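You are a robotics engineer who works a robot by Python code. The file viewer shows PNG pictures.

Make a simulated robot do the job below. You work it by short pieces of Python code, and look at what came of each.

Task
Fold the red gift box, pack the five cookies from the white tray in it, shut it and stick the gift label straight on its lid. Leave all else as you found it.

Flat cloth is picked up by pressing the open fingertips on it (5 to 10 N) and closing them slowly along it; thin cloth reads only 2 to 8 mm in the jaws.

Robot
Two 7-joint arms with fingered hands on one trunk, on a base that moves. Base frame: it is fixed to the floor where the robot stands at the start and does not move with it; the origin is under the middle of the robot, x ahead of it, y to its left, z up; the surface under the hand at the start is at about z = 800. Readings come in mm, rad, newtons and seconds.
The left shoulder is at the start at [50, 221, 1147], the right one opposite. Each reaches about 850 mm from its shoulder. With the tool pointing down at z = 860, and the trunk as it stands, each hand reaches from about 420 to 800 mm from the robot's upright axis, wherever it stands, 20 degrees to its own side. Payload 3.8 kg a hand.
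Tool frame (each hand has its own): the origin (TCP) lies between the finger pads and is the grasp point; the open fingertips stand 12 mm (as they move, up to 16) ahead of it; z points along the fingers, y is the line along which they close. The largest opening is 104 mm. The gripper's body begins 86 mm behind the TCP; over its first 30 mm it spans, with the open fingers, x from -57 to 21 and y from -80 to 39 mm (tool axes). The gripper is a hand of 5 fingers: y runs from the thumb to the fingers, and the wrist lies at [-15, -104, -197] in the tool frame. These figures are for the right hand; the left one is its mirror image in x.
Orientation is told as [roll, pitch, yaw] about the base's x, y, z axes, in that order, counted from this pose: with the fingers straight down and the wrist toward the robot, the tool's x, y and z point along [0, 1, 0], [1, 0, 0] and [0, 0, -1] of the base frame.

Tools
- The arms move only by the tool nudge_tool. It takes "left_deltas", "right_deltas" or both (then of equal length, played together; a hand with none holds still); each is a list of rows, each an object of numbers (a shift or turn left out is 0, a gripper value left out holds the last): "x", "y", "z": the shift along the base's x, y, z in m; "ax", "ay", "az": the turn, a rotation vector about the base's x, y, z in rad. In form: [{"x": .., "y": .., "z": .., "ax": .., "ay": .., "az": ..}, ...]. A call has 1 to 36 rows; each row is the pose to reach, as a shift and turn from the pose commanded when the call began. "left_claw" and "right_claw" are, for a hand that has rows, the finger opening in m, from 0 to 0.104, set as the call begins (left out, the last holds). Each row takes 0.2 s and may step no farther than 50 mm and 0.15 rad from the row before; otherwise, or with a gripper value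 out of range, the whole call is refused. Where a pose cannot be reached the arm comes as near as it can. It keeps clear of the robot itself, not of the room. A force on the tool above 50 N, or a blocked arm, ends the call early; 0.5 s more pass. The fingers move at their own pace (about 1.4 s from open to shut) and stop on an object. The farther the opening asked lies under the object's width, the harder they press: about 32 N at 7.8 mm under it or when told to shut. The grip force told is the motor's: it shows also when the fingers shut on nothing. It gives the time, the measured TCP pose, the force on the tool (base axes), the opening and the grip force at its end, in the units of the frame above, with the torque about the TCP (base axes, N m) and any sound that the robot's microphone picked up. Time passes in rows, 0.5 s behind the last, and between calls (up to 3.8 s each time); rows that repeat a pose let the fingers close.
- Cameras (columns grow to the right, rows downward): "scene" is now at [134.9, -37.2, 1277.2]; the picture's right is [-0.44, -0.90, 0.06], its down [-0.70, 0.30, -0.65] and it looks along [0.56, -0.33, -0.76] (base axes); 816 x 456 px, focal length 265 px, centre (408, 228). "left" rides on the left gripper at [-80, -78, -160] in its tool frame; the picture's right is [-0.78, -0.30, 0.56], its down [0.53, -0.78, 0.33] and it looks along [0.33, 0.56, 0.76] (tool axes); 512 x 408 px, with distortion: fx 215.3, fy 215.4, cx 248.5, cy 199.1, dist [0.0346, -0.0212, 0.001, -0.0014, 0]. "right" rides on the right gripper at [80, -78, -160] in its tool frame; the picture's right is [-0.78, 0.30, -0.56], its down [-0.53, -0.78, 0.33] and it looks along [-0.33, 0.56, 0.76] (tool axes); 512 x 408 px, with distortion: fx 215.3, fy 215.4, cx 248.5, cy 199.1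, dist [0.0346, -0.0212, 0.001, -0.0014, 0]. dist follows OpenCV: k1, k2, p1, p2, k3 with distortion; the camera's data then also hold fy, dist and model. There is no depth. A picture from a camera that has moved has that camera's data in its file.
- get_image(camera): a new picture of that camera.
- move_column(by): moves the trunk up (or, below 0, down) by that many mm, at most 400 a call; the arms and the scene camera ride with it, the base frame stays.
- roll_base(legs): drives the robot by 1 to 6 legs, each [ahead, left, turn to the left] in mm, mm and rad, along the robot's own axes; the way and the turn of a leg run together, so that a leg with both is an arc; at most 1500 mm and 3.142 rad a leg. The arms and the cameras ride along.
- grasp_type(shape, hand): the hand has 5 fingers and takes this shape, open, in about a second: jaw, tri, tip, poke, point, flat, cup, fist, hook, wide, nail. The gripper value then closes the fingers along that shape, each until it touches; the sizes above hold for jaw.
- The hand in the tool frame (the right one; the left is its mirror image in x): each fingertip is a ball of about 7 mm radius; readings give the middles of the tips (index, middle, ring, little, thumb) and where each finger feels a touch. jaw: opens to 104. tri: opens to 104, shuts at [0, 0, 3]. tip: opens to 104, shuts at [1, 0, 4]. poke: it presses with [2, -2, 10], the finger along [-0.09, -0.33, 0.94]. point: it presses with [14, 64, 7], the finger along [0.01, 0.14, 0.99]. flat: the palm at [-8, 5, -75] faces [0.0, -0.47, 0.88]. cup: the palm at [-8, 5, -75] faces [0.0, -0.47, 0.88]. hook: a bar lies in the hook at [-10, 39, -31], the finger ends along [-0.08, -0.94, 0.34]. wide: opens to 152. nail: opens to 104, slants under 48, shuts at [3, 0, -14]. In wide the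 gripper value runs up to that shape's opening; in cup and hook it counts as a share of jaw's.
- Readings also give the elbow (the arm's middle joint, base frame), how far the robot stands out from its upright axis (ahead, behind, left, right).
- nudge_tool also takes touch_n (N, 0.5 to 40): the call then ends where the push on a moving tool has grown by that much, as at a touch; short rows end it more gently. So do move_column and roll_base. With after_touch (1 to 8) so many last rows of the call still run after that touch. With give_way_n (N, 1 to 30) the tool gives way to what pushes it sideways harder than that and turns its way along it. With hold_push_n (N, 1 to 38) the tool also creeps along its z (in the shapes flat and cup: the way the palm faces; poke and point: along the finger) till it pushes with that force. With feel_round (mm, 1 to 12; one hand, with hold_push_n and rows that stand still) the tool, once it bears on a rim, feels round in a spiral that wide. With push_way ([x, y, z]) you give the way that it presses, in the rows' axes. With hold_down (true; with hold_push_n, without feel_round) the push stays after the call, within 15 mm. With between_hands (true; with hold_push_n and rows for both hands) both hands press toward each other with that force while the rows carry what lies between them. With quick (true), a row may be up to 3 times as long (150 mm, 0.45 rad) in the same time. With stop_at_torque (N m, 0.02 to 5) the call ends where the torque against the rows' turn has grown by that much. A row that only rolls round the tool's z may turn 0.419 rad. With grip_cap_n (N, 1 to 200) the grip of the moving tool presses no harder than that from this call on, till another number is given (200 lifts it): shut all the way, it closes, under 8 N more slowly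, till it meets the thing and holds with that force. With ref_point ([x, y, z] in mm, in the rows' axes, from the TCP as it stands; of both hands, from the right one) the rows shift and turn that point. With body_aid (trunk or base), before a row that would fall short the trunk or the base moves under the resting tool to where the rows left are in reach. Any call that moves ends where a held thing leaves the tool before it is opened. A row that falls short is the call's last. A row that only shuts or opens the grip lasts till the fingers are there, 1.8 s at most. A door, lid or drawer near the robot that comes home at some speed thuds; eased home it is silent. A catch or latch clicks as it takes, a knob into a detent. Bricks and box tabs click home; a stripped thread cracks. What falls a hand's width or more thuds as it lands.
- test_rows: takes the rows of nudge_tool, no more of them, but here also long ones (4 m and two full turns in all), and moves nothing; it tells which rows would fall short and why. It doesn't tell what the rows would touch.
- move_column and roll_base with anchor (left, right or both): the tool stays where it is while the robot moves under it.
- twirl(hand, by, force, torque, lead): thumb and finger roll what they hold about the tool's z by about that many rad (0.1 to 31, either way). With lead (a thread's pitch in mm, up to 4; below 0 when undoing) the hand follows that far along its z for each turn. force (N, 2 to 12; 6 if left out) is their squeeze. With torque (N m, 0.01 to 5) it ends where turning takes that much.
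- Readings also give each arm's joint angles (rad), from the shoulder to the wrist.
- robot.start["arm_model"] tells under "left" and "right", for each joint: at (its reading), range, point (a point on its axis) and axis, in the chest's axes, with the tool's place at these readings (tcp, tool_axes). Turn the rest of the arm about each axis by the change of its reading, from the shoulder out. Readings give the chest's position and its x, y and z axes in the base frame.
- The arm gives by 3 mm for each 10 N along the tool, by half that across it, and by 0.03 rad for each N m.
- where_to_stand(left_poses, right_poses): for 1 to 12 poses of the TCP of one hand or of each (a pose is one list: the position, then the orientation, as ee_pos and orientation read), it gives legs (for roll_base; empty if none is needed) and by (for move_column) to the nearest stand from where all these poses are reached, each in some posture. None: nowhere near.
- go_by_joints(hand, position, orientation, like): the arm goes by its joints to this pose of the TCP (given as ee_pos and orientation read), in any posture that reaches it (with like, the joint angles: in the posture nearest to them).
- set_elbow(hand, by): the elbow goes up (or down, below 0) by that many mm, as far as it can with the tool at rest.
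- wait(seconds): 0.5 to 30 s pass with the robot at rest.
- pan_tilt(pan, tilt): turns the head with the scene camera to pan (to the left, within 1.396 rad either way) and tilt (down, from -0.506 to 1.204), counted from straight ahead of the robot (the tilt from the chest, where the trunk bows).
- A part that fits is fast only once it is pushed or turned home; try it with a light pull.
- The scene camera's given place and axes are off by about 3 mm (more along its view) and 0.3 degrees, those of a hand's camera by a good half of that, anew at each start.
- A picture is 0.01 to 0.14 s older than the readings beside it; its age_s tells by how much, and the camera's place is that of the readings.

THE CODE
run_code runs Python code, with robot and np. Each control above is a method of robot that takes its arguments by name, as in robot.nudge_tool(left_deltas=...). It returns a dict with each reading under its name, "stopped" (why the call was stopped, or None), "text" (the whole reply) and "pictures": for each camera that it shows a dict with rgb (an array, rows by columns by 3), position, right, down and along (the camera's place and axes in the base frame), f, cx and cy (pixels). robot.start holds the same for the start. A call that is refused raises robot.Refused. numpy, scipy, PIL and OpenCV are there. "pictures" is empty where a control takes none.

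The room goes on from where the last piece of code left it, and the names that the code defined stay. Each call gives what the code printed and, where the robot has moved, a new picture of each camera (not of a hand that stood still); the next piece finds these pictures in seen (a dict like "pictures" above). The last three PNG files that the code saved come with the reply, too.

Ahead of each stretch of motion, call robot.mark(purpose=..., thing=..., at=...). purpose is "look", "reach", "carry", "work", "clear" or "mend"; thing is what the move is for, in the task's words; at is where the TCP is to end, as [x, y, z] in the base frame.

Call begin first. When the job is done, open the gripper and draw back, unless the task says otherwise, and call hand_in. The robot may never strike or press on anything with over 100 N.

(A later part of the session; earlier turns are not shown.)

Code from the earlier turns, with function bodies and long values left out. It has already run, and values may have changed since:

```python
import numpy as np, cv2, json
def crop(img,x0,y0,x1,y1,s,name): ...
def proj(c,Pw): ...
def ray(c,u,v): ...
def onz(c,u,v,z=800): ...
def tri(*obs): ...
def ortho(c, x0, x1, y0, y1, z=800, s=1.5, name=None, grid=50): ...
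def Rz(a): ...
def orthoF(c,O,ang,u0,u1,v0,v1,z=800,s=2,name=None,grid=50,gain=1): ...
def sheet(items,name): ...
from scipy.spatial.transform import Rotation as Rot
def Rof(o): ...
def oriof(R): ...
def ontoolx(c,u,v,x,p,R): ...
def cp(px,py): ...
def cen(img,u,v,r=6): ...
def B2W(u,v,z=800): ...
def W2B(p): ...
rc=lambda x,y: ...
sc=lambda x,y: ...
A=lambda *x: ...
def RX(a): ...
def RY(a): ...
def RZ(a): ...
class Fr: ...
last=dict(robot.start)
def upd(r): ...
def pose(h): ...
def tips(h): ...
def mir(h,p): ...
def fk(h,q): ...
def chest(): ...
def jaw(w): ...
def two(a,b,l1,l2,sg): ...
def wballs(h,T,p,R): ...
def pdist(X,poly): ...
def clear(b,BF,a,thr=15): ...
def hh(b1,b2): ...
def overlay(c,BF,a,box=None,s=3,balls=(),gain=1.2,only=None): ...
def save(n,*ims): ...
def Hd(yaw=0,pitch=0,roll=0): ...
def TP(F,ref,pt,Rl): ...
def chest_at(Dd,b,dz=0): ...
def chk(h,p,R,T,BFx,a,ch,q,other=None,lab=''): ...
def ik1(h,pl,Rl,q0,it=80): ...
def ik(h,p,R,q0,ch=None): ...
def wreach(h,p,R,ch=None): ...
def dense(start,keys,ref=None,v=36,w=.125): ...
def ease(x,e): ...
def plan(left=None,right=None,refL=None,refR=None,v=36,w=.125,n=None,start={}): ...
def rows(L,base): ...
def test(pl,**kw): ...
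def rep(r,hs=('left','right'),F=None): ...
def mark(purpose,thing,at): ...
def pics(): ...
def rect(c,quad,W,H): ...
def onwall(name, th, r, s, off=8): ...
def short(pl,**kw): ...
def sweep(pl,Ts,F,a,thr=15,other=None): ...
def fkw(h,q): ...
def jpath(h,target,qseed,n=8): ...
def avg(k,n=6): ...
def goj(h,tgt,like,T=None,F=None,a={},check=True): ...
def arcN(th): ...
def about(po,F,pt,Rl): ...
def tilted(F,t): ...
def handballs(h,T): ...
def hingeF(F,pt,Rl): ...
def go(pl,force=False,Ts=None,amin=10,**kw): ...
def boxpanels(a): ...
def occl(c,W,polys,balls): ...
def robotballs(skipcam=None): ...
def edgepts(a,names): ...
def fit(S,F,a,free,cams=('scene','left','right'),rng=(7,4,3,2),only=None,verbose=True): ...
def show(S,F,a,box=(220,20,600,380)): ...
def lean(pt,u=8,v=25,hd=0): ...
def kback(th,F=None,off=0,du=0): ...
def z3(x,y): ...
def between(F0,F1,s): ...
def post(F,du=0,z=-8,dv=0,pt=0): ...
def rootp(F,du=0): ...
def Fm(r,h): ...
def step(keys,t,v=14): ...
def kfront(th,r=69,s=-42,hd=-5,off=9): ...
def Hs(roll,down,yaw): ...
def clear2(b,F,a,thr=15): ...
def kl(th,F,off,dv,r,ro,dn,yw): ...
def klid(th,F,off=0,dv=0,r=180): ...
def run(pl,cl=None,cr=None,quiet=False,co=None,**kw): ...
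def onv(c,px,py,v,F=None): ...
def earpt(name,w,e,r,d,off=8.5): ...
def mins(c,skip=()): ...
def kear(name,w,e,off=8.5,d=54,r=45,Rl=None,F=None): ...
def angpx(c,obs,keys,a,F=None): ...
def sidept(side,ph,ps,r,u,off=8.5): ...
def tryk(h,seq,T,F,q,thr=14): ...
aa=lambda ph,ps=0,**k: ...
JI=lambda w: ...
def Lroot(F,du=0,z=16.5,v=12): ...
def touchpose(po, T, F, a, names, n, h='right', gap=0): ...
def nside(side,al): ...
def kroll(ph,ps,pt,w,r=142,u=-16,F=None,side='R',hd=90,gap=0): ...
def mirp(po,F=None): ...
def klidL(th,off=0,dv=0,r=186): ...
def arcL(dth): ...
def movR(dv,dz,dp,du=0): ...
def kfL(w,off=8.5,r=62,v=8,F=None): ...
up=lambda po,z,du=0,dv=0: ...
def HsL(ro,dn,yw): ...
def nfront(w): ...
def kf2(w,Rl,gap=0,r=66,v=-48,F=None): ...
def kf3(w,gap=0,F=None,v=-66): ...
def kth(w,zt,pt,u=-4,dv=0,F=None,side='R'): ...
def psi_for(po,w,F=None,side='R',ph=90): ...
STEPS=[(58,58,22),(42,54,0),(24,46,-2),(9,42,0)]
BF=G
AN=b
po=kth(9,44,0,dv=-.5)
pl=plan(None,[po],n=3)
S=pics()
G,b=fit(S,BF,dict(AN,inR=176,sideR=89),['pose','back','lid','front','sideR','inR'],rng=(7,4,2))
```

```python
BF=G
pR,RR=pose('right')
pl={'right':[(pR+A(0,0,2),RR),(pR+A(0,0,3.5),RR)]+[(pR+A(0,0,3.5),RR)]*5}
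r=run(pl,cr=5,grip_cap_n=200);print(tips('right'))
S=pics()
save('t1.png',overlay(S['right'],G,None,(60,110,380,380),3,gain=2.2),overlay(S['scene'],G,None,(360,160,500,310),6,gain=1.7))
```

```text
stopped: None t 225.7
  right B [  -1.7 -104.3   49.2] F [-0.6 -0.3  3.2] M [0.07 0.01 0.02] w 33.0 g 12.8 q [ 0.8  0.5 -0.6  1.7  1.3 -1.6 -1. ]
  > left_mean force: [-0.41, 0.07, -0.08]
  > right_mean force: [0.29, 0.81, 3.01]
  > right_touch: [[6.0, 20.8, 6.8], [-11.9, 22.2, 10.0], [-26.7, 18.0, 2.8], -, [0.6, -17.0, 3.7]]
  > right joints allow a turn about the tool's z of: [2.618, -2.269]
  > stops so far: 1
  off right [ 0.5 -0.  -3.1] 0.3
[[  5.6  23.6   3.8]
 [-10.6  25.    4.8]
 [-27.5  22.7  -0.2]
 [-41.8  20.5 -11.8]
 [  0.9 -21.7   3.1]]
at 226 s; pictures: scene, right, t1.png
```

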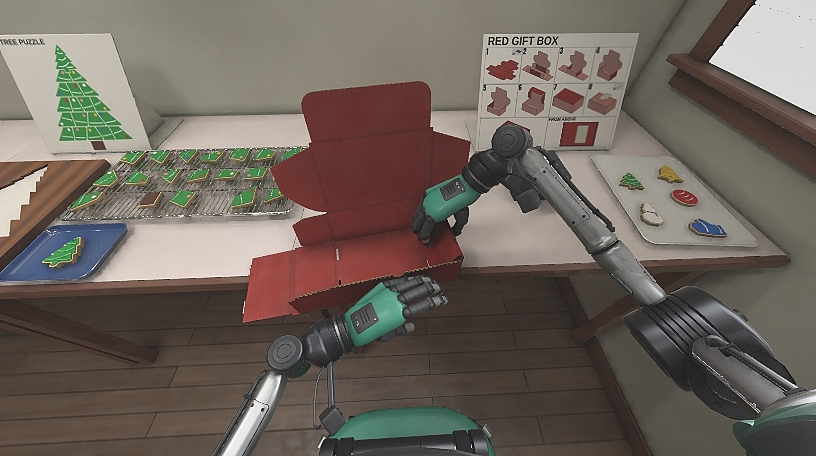

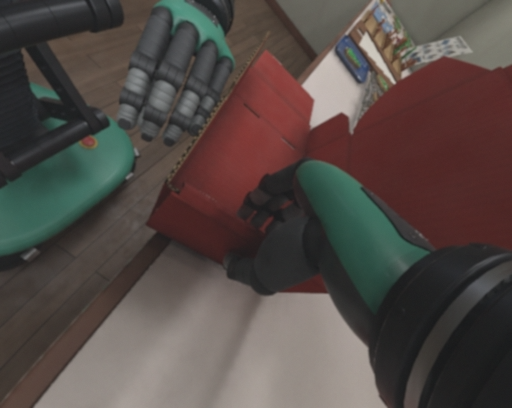

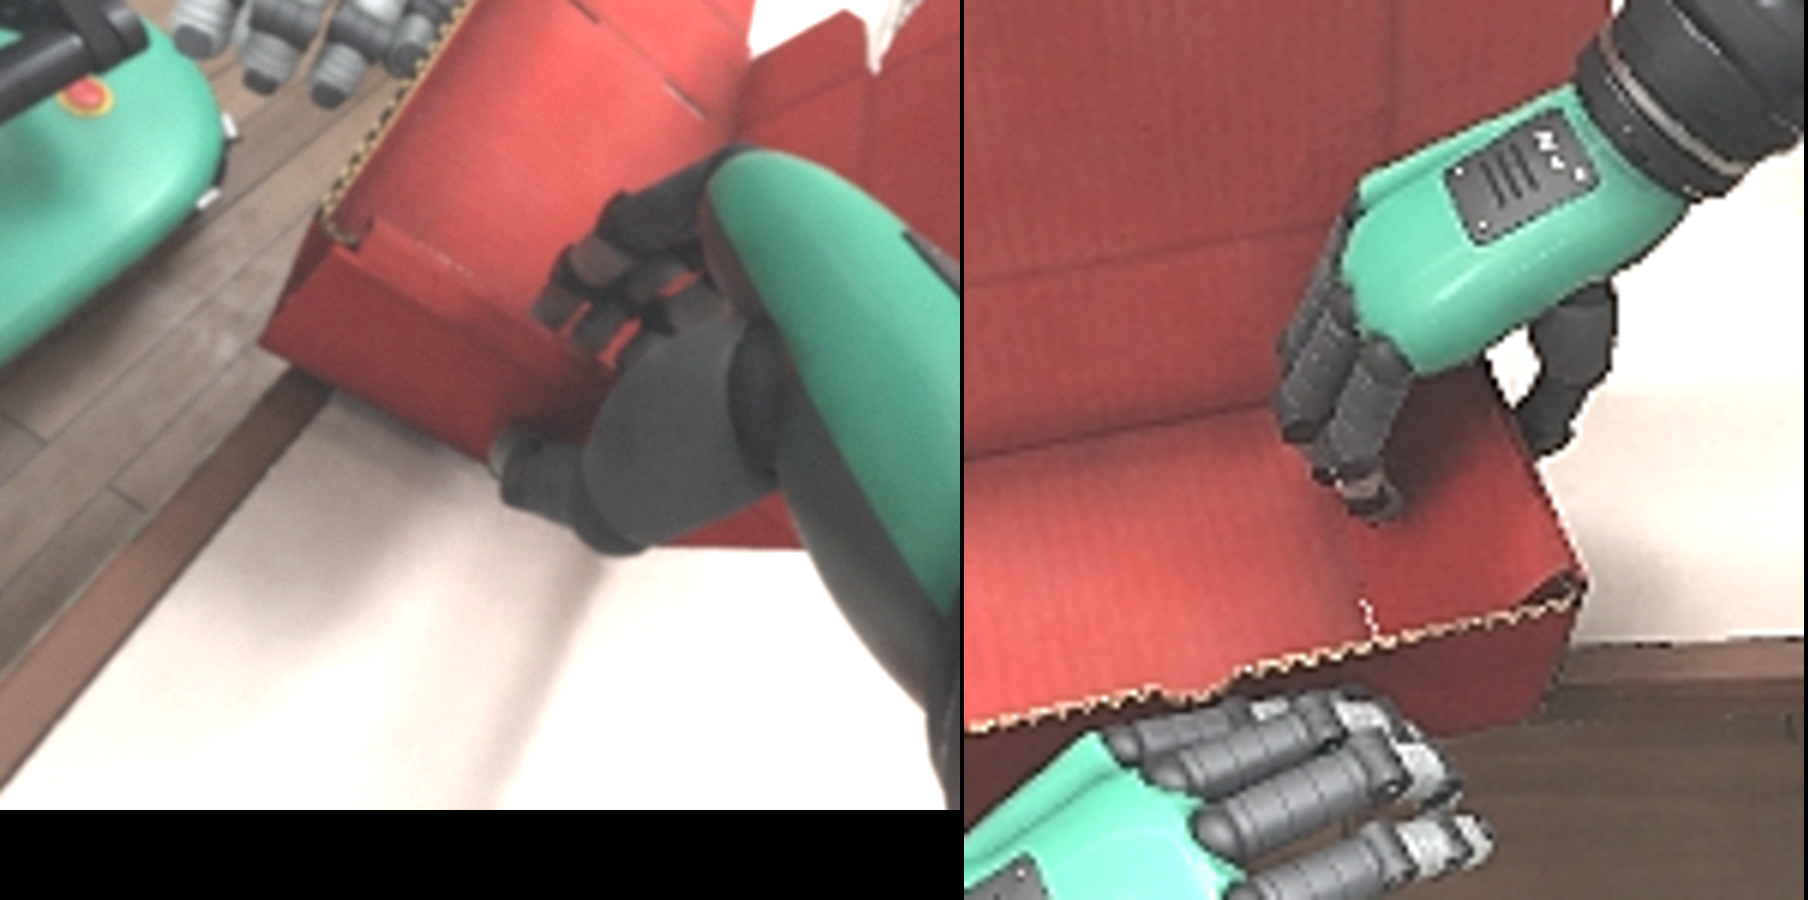

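```python
pR,RR=pose('right')
pl={'right':[(pR+BF.R@A(0,-1,-.5),RR),(pR+BF.R@A(0,-2,-1),RR),(pR+BF.R@A(0,-3,-1.5),RR)]+[(pR+BF.R@A(0,-3,-1.5),RR)]*5}
r=run(pl,cr=0);print(tips('right'))
Sa={k:avg(k,4) for k in('scene','right')};print(last['clock'])
save('t1.png',overlay(Sa['right'],G,None,(130,150,290,290),6,gain=2.2),overlay(Sa['scene'],G,None,(400,200,480,300),9,gain=1.9))
```

```text
stopped: None t 227.9
  right B [  -2.6 -107.5   47.7] F [ 0.4 -0.6  3.5] M [ 0.12 -0.02  0.13] w 26.7 g 30.3 q [ 0.8  0.5 -0.6  1.7  1.3 -1.6 -1.1]
  > left_mean force: [0.08, 0.13, 0.03]
  > right_mean force: [0.57, 0.53, 3.13]
  > right_touch: [[6.3, 17.9, 5.8], [-13.4, 19.6, 9.9], [-26.9, 15.8, 2.4], -, [1.1, -13.8, 1.7]]
  > right joints allow a turn about the tool's z of: [2.793, -2.269]
  > stops so far: 1
[[  6.2  22.3   3.4]
 [-11.4  22.7   3.4]
 [-26.7  20.4  -0.4]
 [-42.8  19.5 -11.8]
 [  1.1 -19.    1.8]]
227.9
at 228 s; pictures: scene, right, t1.png
```

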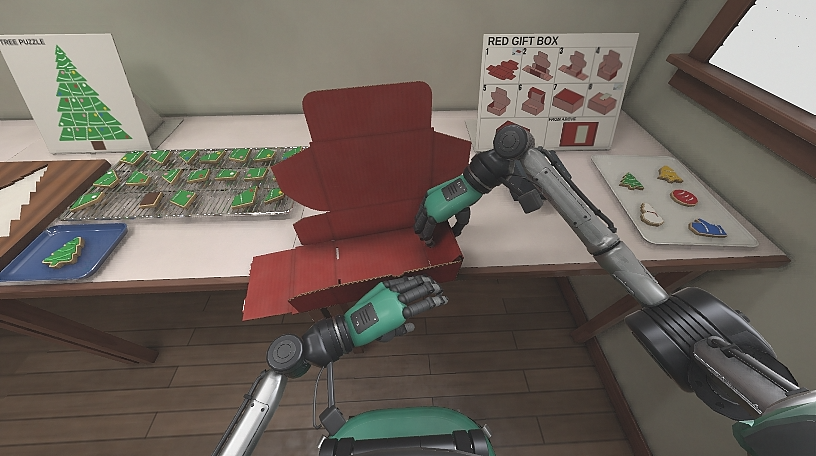

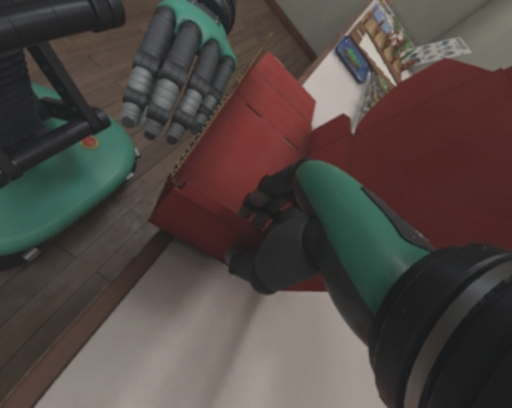

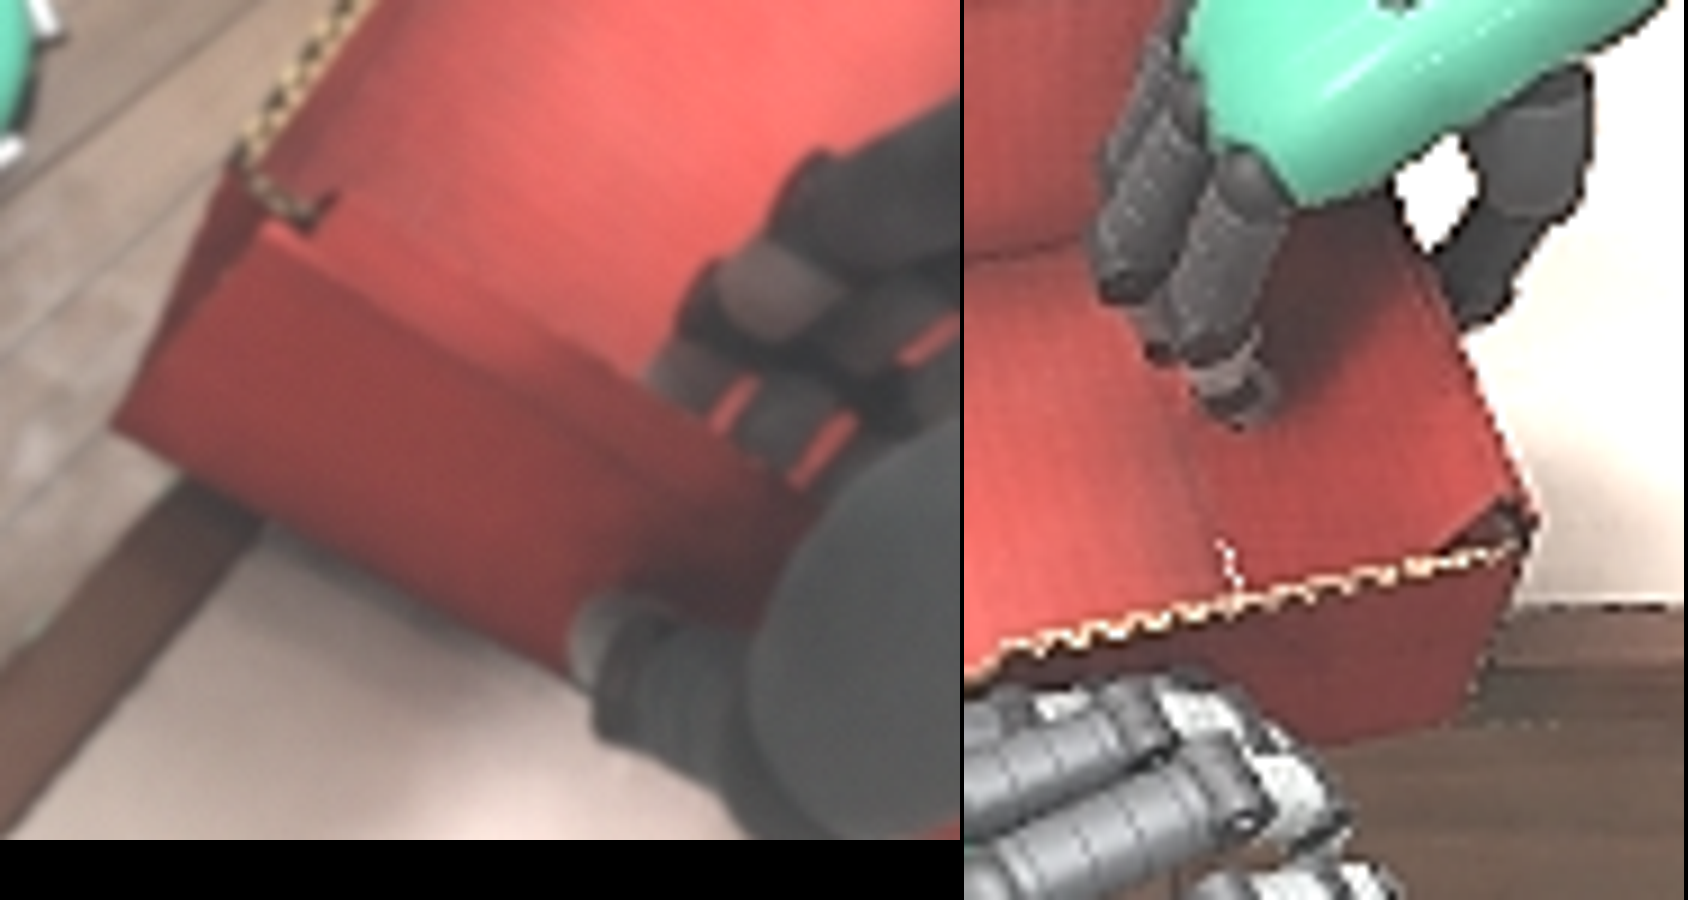

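```python
r=upd(robot.wait(seconds=2));rep(r,('right',));print(tips('right'))
Sa={k:avg(k,4) for k in('scene','right','left')};print(last['clock'])
G,b=fit(Sa,BF,dict(AN,inR=160,sideR=88),['pose','back','lid','front','sideR','inR'],rng=(6,4,2))
save('t1.png',overlay(Sa['right'],G,None,(130,150,290,290),6,gain=2.2),overlay(Sa['scene'],G,b,(400,200,480,300),9,gain=1.9))
```

```text
stopped: None t 229.9
  right B [  -2.5 -107.7   47.6] F [ 0.6 -0.4  3.3] M [0.08 0.01 0.13] w 25.5 g 32.0 q [ 0.8  0.5 -0.6  1.7  1.3 -1.6 -1.1]
  > left_mean force: [0.02, -0.16, -0.02]
  > right_mean force: [0.28, -0.72, 3.27]
  > right_touch: [[6.1, 18.2, 5.7], [-13.0, 20.4, 10.1], [-27.3, 16.5, 2.0], -, [1.1, -14.4, 2.3]]
  > stops so far: 1
[[  6.2  22.3   3.4]
 [-11.1  23.    3.4]
 [-26.7  20.4  -0.4]
 [-42.8  19.5 -11.8]
 [  1.1 -19.    1.8]]
229.9
fit: table [25.5 35.1  0.5] yaw 9.9 {'back': '84.1±0.6', 'lid': '-2.8±0.8', 'front': '86.2±0.3', 'sideR': '86.9±0.3', 'inR': '60.5±1.1'} {'scene': 484, 'left': 42, 'right': 105} med 0.34
at 230 s; pictures: scene, t1.png
```

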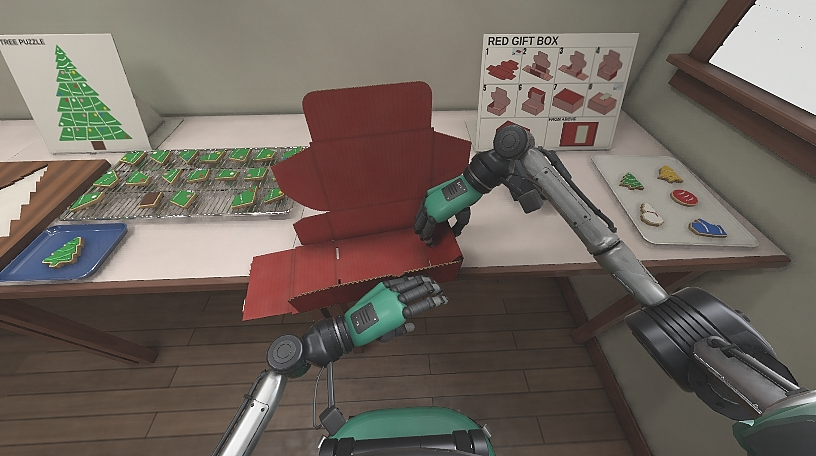

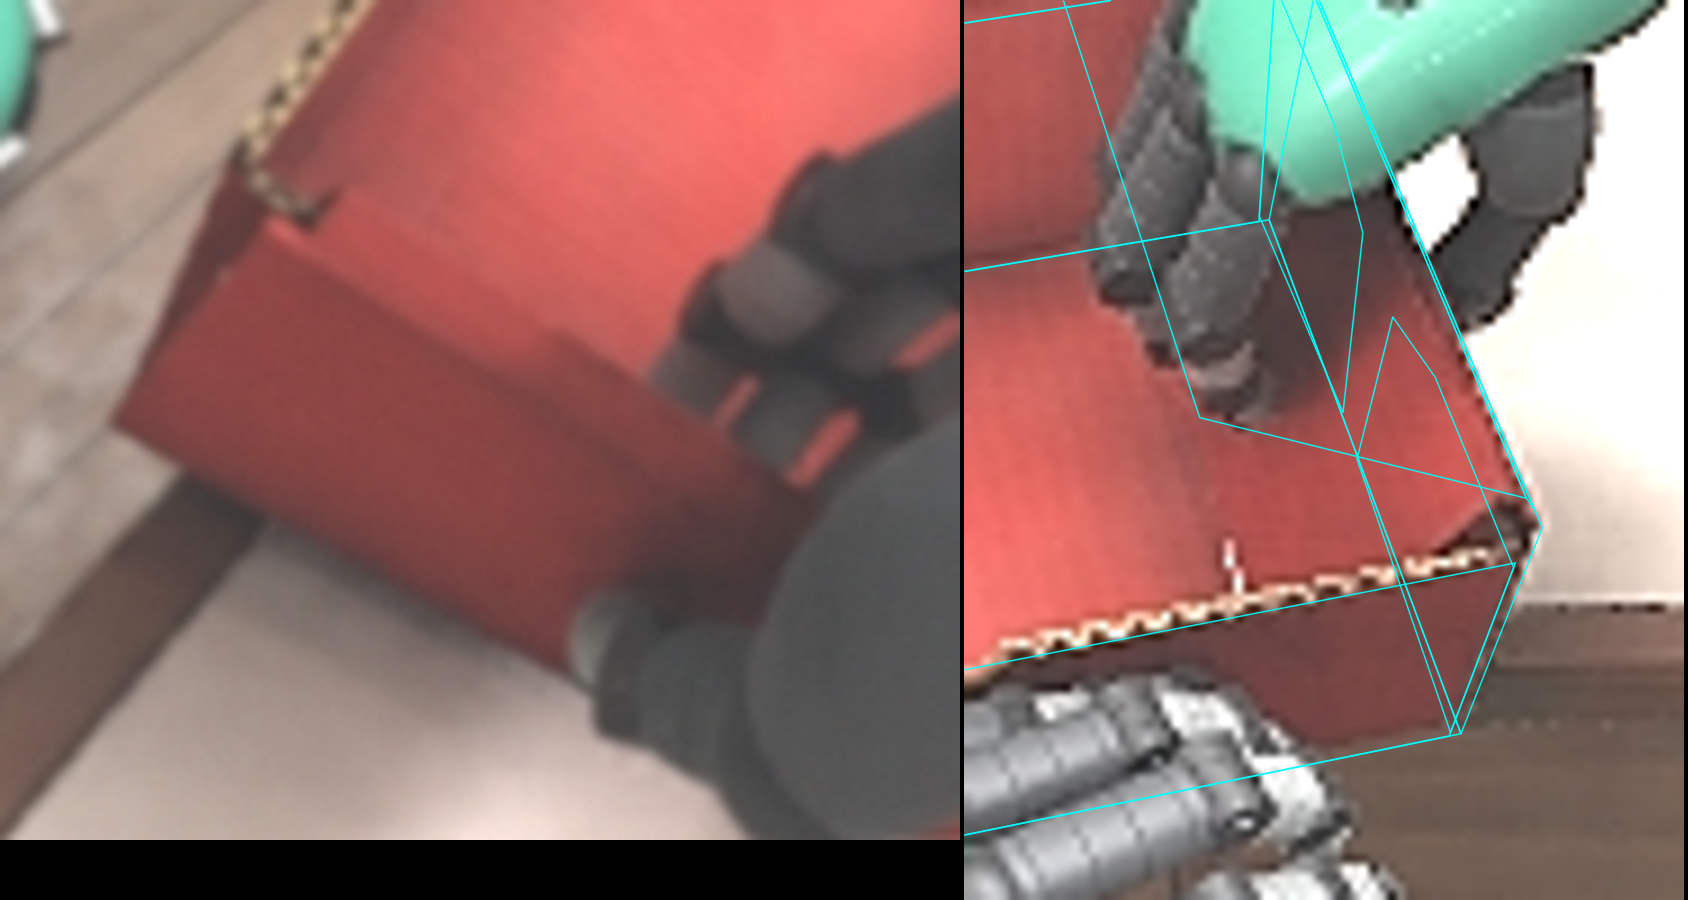

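```python
BF=G
def onu(c,px,py,u,F=None):
    F=F or BF;o,d=ray(c,px,py);o=F.l(o);d=d@F.R;return o+d*(u-o[0])/d[0]
for u in(-20,-25,-30): print('tab back end',onu(Sa['scene'],400+(1229-964)/9-.5,200+541/9-.5,u).round(1))
pR,RR=pose('right');print(BF.l(pR+tips('right')@RR.T).round(1))
for t in last['right_touch']:
    if t: print('touch',BF.l(pR+RR@np.array(t)).round(1))
print('side top corner R cam',onu(Sa['right'],130+268/6-.5,150+228/6-.5,-77.6).round(1),'bottom',onu(Sa['right'],130+113/6-.5,150+424/6-.5,-77.6).round(1))
print('ridge start',onu(Sa['right'],130+305/6-.5,150+232/6-.5,-73.5).round(1),'inner',onu(Sa['right'],130+340/6-.5,150+192/6-.5,-72).round(1))
save('t1.png',overlay(Sa['right'],G,None,(160,165,220,215),16,gain=2.4),overlay(Sa['scene'],G,None,(420,235,470,285),16,gain=2))
```

```text
tab back end [-20.  -79.2   5.7]
tab back end [-25.  -77.2  14. ]
tab back end [-30.  -75.3  22.3]
[[  -8.5  -85.1   44.2]
 [   8.7  -84.1   44.2]
 [  24.4  -86.4   48.1]
 [  40.4  -87.    59.6]
 [  -2.7 -126.3   45.8]]
touch [ -8.4 -89.2  41.9]
touch [ 10.7 -86.7  37.6]
touch [ 25.1 -90.3  45.7]
touch [  -2.8 -121.7   45.3]
side top corner R cam [ -77.6 -116.2   77.9] bottom [ -77.6 -123.    17.3]
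ridge start [ -73.5 -108.    66.6] inner [-72.  -94.6  56.4]
at 230 s; pictures: t1.png
```

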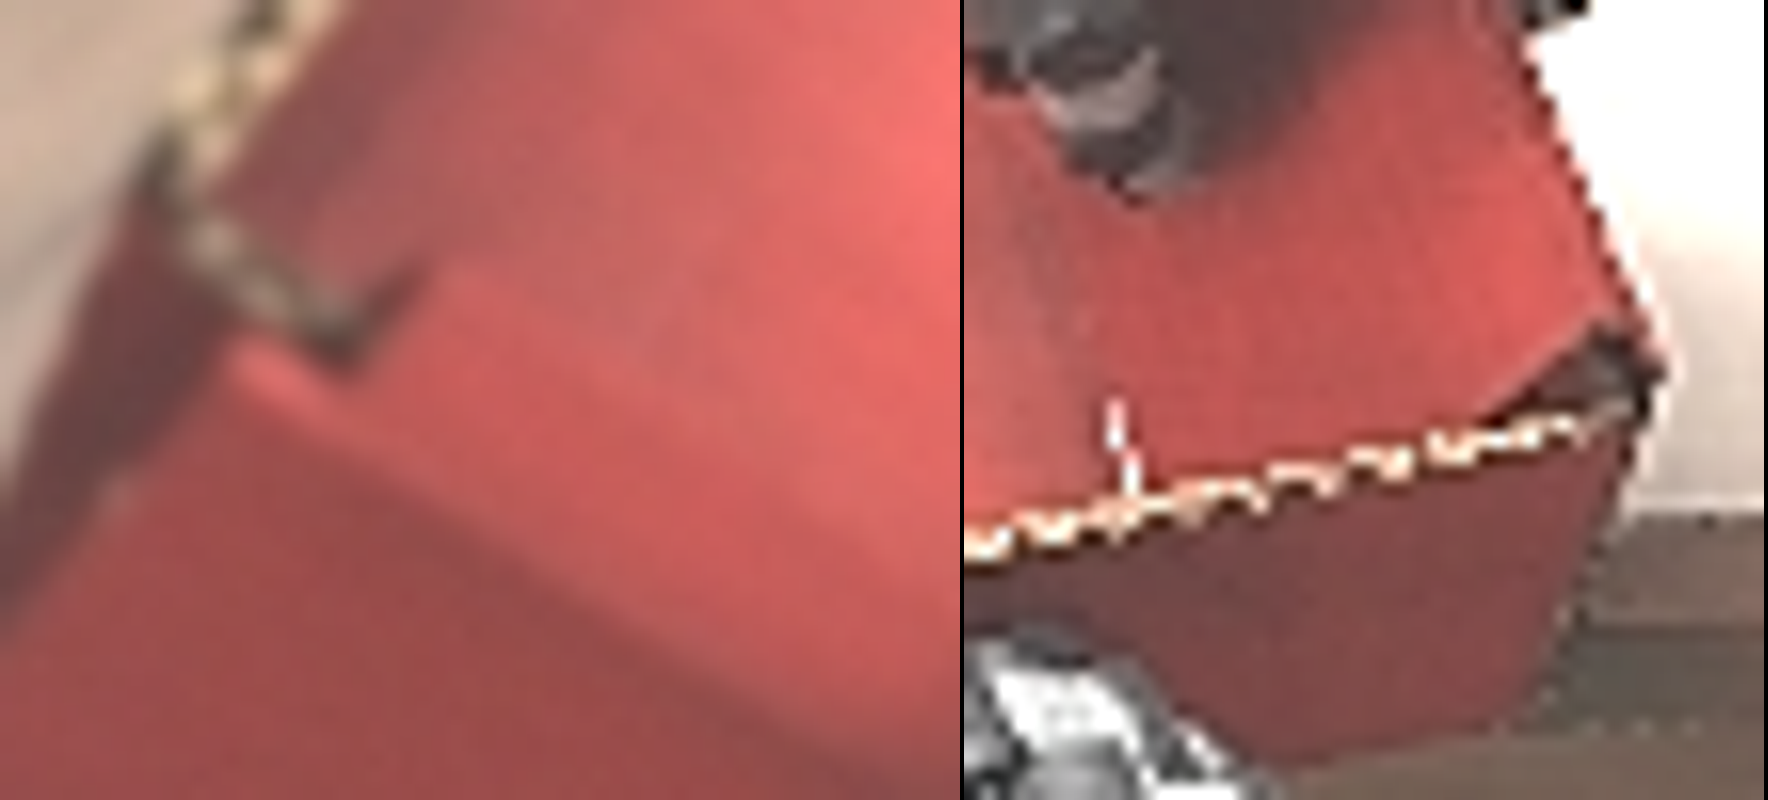

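```python
pR,RR=pose('right')
r=run({'right':[(pR,RR)]*2},cr=30);print(tips('right'))
pR,RR=pose('right')
pl={'right':[(pR+BF.R@A(0,-2,-.5),RR),(pR+BF.R@A(0,-4,-1),RR),(pR+BF.R@A(0,-6,-1.5),RR)]+[(pR+BF.R@A(0,-6,-1.5),RR)]*6}
r=run(pl,cr=0);print(tips('right'))
Sa={k:avg(k,3) for k in('scene','right')};print(last['clock'])
save('t1.png',overlay(Sa['right'],G,None,(130,150,290,290),6,gain=2.2),overlay(Sa['scene'],G,None,(400,200,480,300),9,gain=1.9))
```

```text
stopped: None t 231.0
  right B [  -1.9 -106.9   47.4] F [-0.1  0.7  2.3] M [ 0.04  0.02 -0.04] w 31.9 g 10.8 q [ 0.8  0.5 -0.6  1.7  1.3 -1.6 -1.1]
  > left_mean force: [-0.23, -0.01, -0.06]
  > right_mean force: [0.11, 0.63, 3.53]
  > right_touch: [[6.4, 19.1, 6.1], [-10.6, 18.7, 5.7], [-28.3, 17.1, 2.8], -, [0.6, -14.2, 1.8]]
  > right joints allow a turn about the tool's z of: [2.793, -2.269]
  > stops so far: 1
[[  6.3  22.5   4.2]
 [-11.   23.5   2.7]
 [-27.5  21.8   0.4]
 [-42.4  20.6 -11.9]
 [  1.1 -20.3   2.1]]
stopped: None t 233.1
  right B [  -4.3 -112.5   45.9] F [0.1 2.4 3.8] M [0.12 0.02 0.05] w 25.4 g 31.5 q [ 0.7  0.5 -0.6  1.7  1.4 -1.6 -1.1]
  > left_mean force: [-0.16, 0.01, 0.21]
  > right_mean force: [0.83, 0.95, 3.26]
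  > right_touch: [[7.5, 18.5, 5.0], [-9.0, 17.7, 7.6], [-26.9, 15.1, 1.3], -, [2.0, -10.8, 1.0]]
  > right joints allow a turn about the tool's z of: [2.793, -2.269]
  > stops so far: 1
  off right [-2.4  0.3  0. ] 0.2
[[  6.3  20.6   5.4]
 [-11.   22.    3.5]
 [-28.2  20.2  -1.4]
 [-43.2  20.2 -12.5]
 [  2.7 -15.2   0.8]]
233.1
at 233 s; pictures: scene, right, t1.png
```

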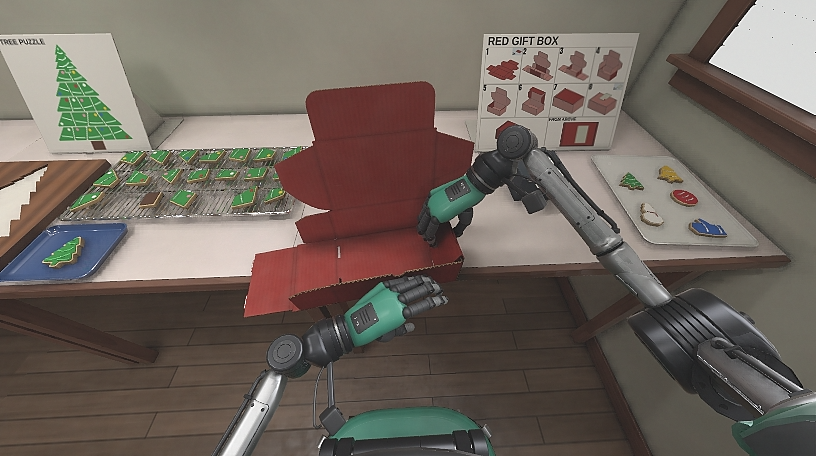

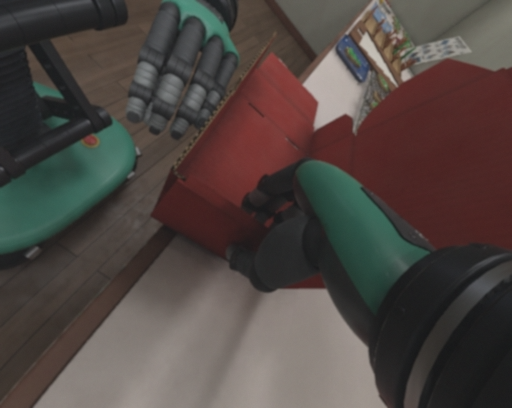

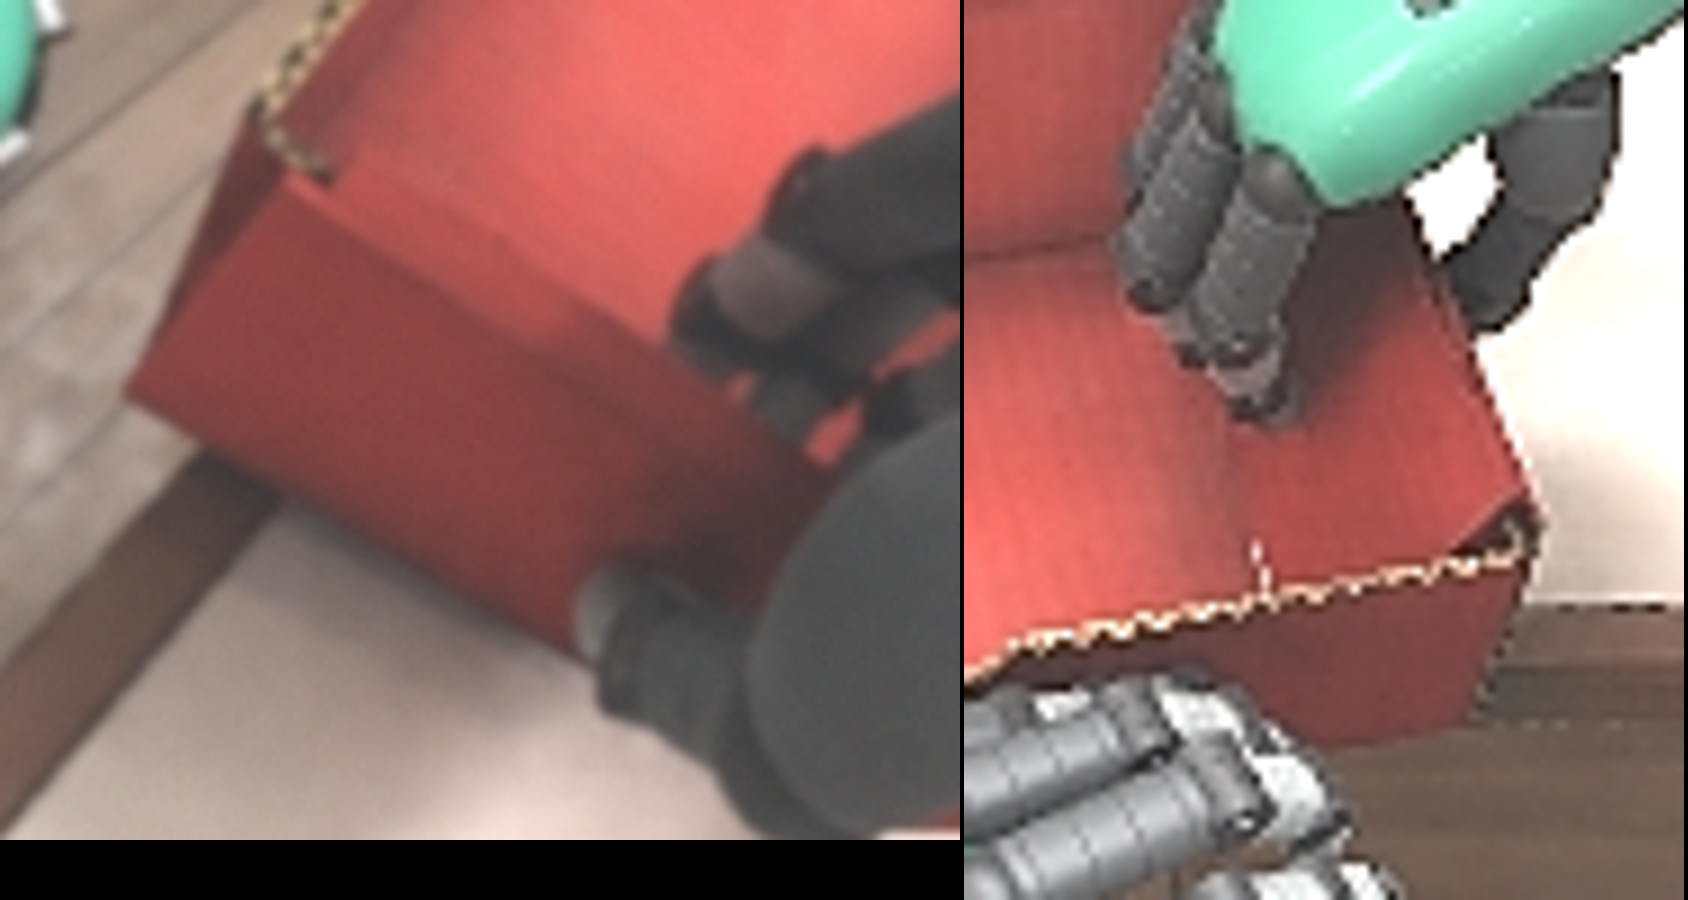

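```python
pR,RR=pose('right');print(BF.l(pR))
pl={'right':[(pR+A(0,0,-z),RR) for z in(3,6,9,12,15,18)]}
r=run(pl,touch_n=12);print(tips('right'))
Sa={k:avg(k,3) for k in('scene','right')};print(last['clock'])
save('t1.png',overlay(Sa['right'],G,None,(130,140,290,290),6,gain=2.2),overlay(Sa['scene'],G,None,(400,200,480,300),9,gain=1.9))
```

```text
[  -4.27044196 -112.54694069   45.9       ]
stopped: stopped in row 4 (right hand): the force on the tool changed by as much as was asked; the commanded pose now lies on the row's line, as far along as the tool got t 234.4
  right B [  -1.7 -112.3   46.1] F [ 0.1 -0.9  3.7] M [ 0.14 -0.02  0.03] w 25.0 g 32.2 q [ 0.7  0.5 -0.6  1.7  1.4 -1.6 -1.1]
  > right_touch: [[7.5, 17.0, 4.7], [-9.1, 18.7, 8.4], [-26.7, 14.2, 1.8], -, [1.8, -11.2, 0.3]]
  > right joints allow a turn about the tool's z of: [2.793, -2.269]
  > stops so far: 1
  > stopped in row 4 (right hand): the force on the tool changed by as much as was asked; the commanded pose now lies on the row's line, as far along as the tool got
  off right [ 2.6  0.2 18.2] 0.5
[[  6.3  20.6   5.4]
 [-10.2  21.1   4.1]
 [-27.9  18.7  -1.6]
 [-43.2  20.2 -12.5]
 [  2.7 -15.2   0.8]]
234.4
at 234 s; pictures: scene, t1.png
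```

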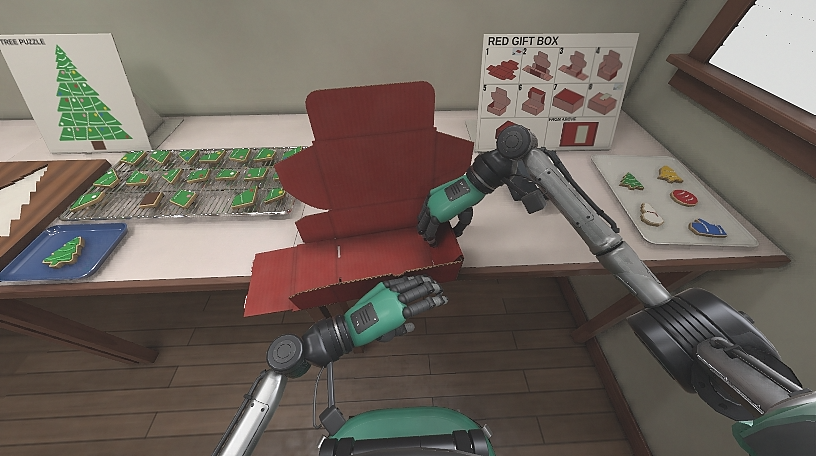

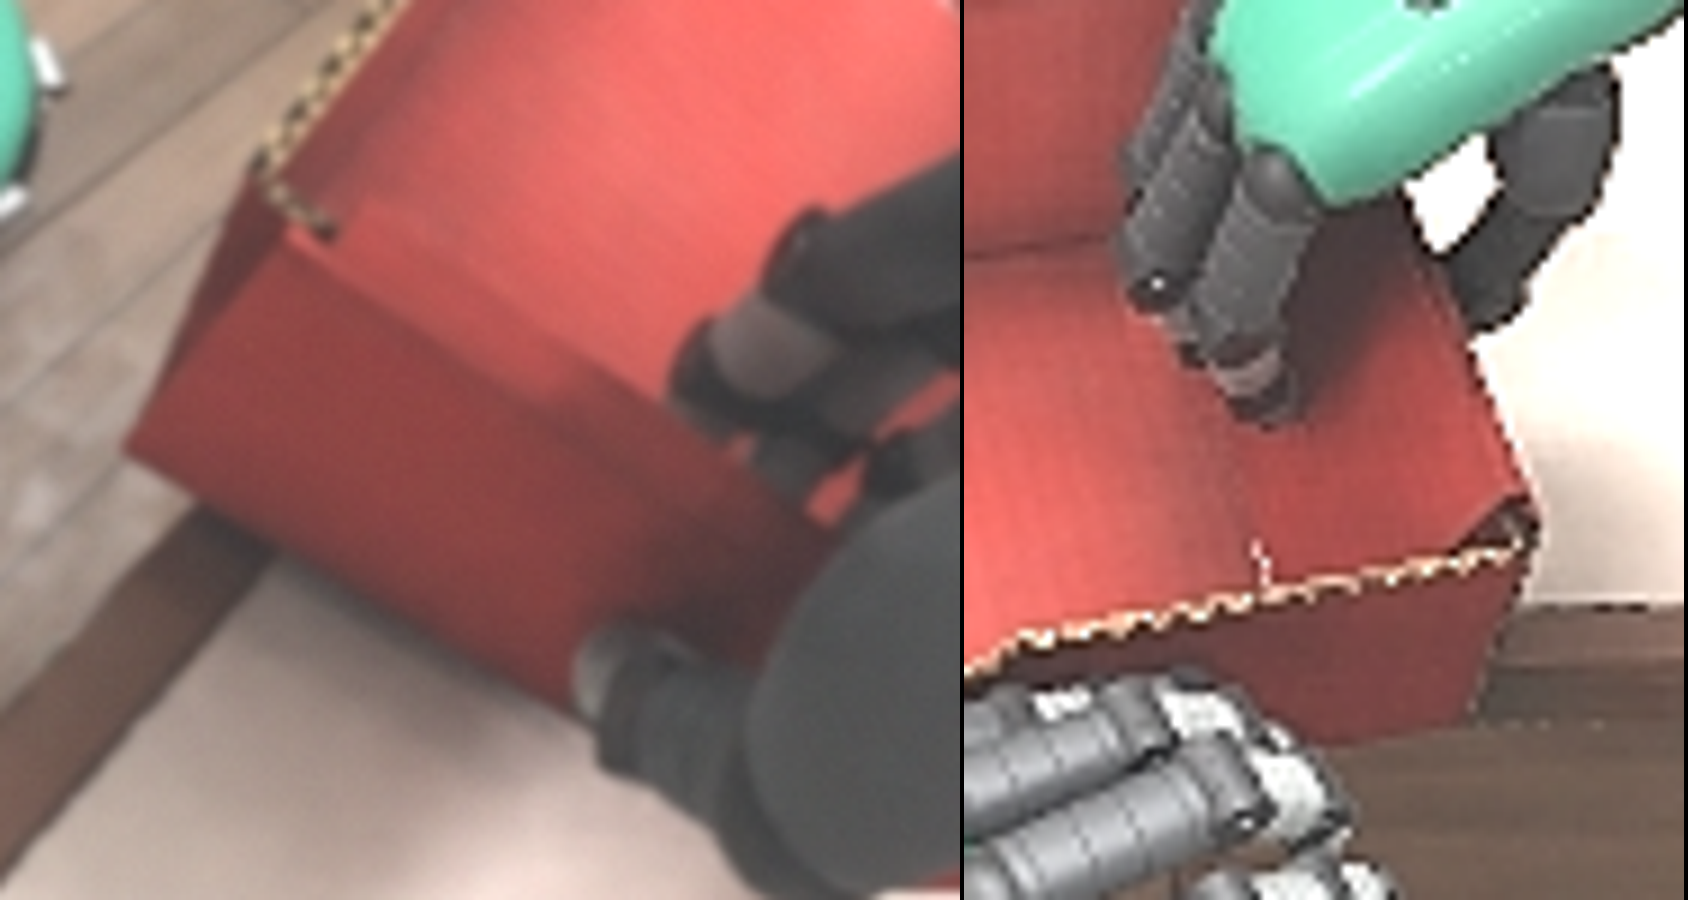

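```python
S=pics();G,b=fit(S,BF,dict(AN,inR=160,sideR=87),['pose','back','lid','front','sideR'],rng=(7,4,2));BF=G;AN=b
pR,RR=pose('right');pL,RL=pose('left');print(BF.l(pR).round(1),np.degrees(Rot.from_matrix((BF.R@Hd(90)).T@RR).as_rotvec()).round(1))
def tiltR(t,dz): p,R=about((pR,RR),BF,[0,-117.6,1],RX(-t));return p+A(0,0,dz),R
pl={'right':[tiltR(0,-3),tiltR(.5,-5),tiltR(2,-5.5),tiltR(3.5,-5.5),tiltR(5,-5.5)]+[tiltR(5.5,-5.5)]*4}
r=run(pl);print(tips('right'))
Sa={k:avg(k,3) for k in('scene','right','left')};print(last['clock'])
G,b=fit(Sa,BF,dict(AN,sideR=90),['pose','back','lid','front','sideR'],rng=(6,4,2))
save('t1.png',overlay(Sa['right'],G,None,(130,140,290,290),6,gain=2.2),overlay(Sa['scene'],G,None,(400,200,480,300),9,gain=1.9))
```

```text
fit: table [27.3 33.2  0.5] yaw 8.88 {'back': '85.2±0.5', 'lid': '-3.9±0.8', 'front': '86.0±0.3', 'sideR': '87.0±0.4'} {'scene': 471, 'left': 42, 'right': 151} med 0.36
[  -1.2 -110.2   46.1] [-0.  -0.5 -2.2]
stopped: None t 236.2
  right B [  -1.6 -107.6   45.8] F [-2.1 -3.9 17.6] M [ 0.31 -0.07  0.16] w 24.5 g 31.8 q [ 0.8  0.5 -0.6  1.7  1.3 -1.6 -1. ]
  > left_mean force: [-0.31, 0.19, 0.15]
  > right_mean force: [-1.65, -4.08, 18.1]
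  > right_touch: [[5.2, 15.9, 4.5], [-9.1, 17.3, 8.9], [-28.2, 13.0, 3.0], -, [0.5, -12.6, 2.2]]
  > right joints allow a turn about the tool's z of: [2.793, -2.269]
  > stops so far: 1
  off right [-0.4 -1.7  6.1] 0.7
[[  5.8  19.2   3.1]
 [-11.   19.8   1.9]
 [-27.7  17.4  -0.7]
 [-43.2  20.2 -12.5]
 [  1.3 -17.3   2.3]]
236.2
fit: table [27.6 33.   0.5] yaw 8.99 {'back': '85.2±0.5', 'lid': '-4.2±0.8', 'front': '86.1±0.3', 'sideR': '87.4±0.4'} {'scene': 452, 'left': 40, 'right': 141} med 0.32
at 236 s; pictures: scene, right, t1.png
```

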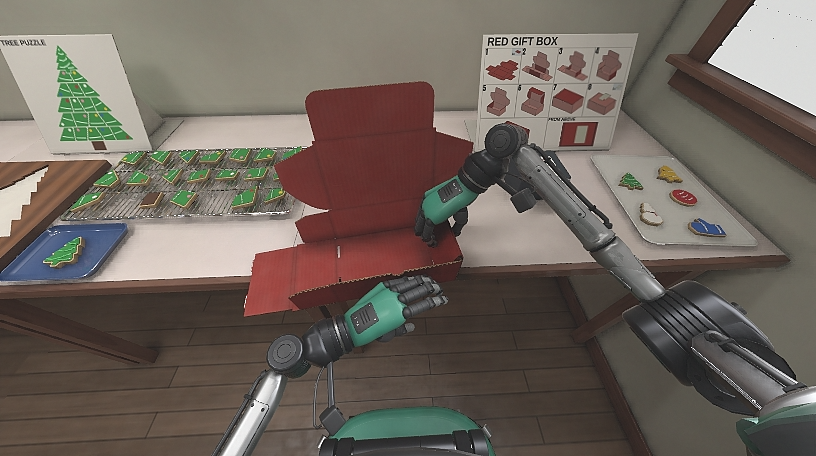

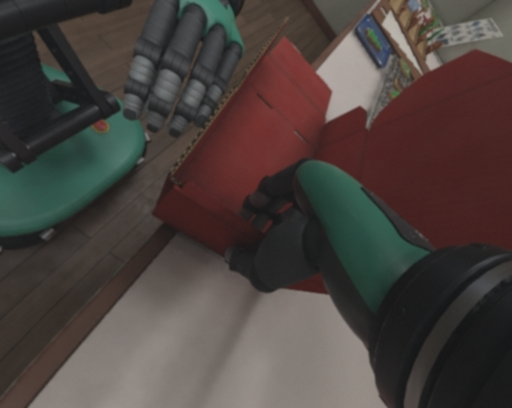

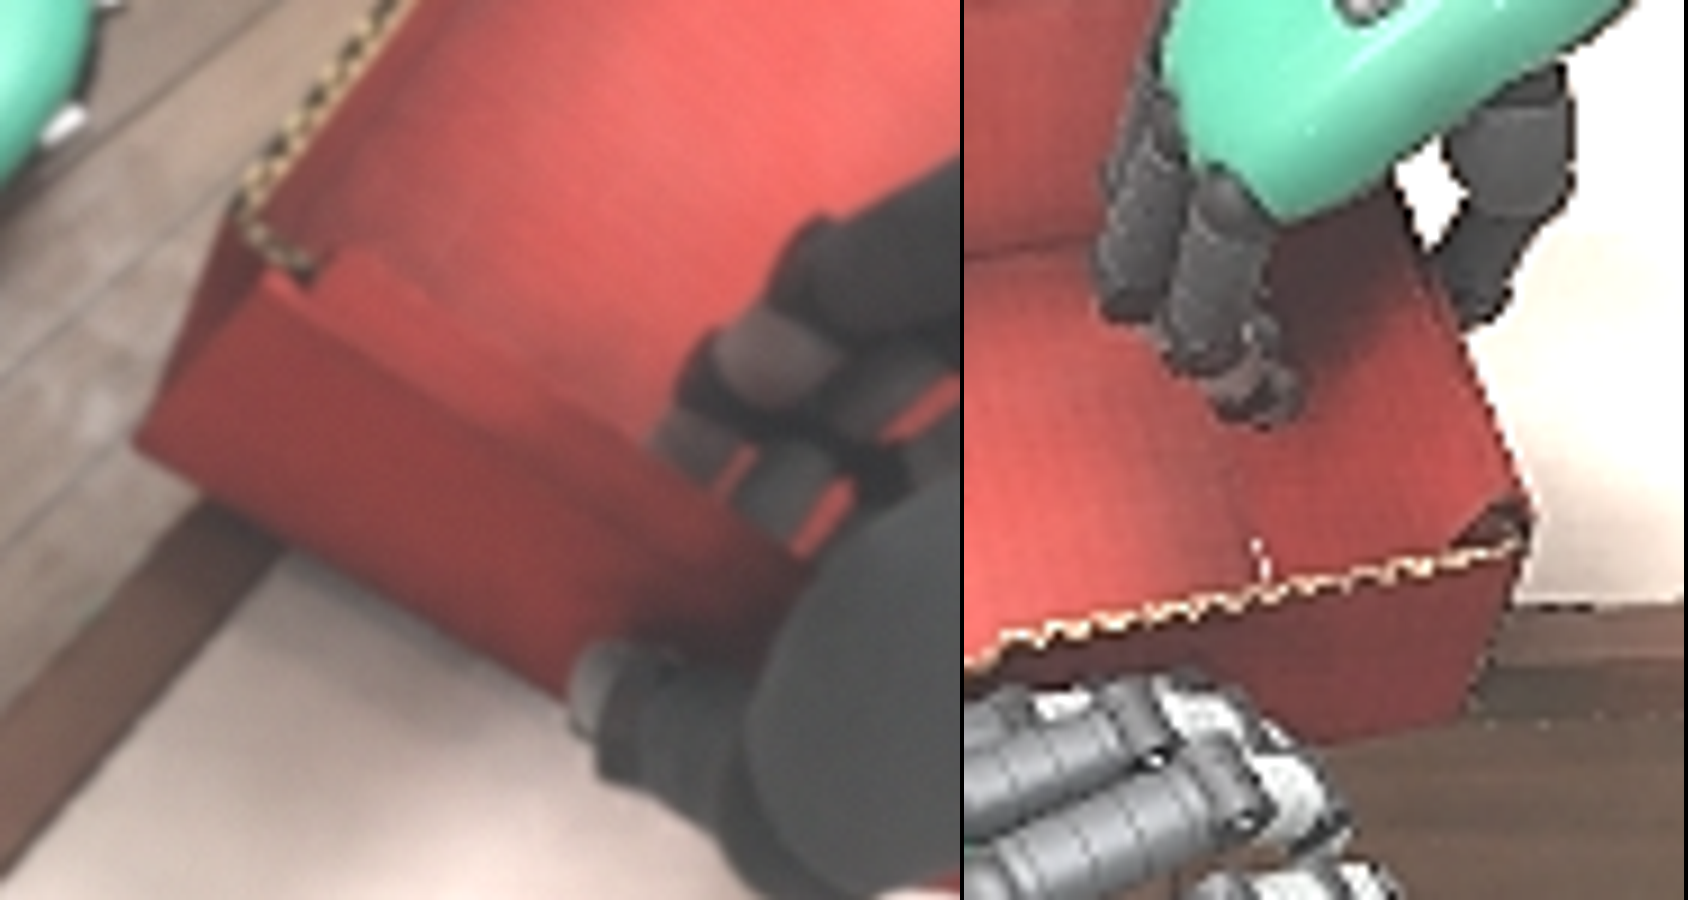

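```python
BF=G
pR,RR=pose('right')
tg=TP(BF,[0,0,0],[-6,-104.5,46],Hd(90,0))
pl={'right':plan(None,[tg],n=2)['right']+[(tg[0]+BF.R@A(0,dv,-z),tg[1]) for z,dv in((3,0),(7,0),(11,0),(15,0),(19,0),(22,0),(23,0))]}
mark('mend','red gift box: press the right inner wall home lower down',pl['right'][-1][0])
r=run(pl,cr=32,co={'right':BF.R@A(.4,1.7,-6.1)});print(tips('right'))
Sa={k:avg(k,3) for k in('scene','right','left')};print(last['clock'])
G,b=fit(Sa,BF,dict(AN,sideR=88),['pose','back','lid','front','sideR'],rng=(6,4,2))
save('t1.png',overlay(Sa['right'],G,None,(130,120,290,290),6,gain=2.2),overlay(Sa['scene'],G,None,(400,200,480,300),9,gain=1.9))
```

```text
stopped: None t 238.5
  right B [  -7.5 -104.6   22.7] F [0.1 1.5 3.9] M [ 0.04 -0.05  0.03] w 32.3 g 1.4 q [ 0.7  0.5 -0.6  1.7  1.3 -1.6 -1. ]
  > left_touch: [-, -, -, [46.4, 52.0, -11.5], -]
  > right_touch: [[5.3, 18.0, 5.1], [-10.9, 17.8, 6.1], [-27.5, 16.8, 1.9], -, [0.3, -15.6, 2.9]]
  > right joints allow a turn about the tool's z of: [2.793, -2.269]
  > stops so far: 1
  off right [-1.5 -0.1 -0.3] 1.1
[[  5.6  23.9   3.8]
 [-11.3  23.7   4.2]
 [-27.7  22.    0.8]
 [-41.7  21.7 -12.1]
 [  0.6 -21.5   3. ]]
238.5
fit: table [26.9 33.2  0.5] yaw 8.27 {'back': '85.4±0.5', 'lid': '-4.0±0.7', 'front': '86.2±0.3', 'sideR': '87.4±0.4'} {'scene': 460, 'left': 43, 'right': 141} med 0.38
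at 238 s; pictures: scene, right, t1.png
```

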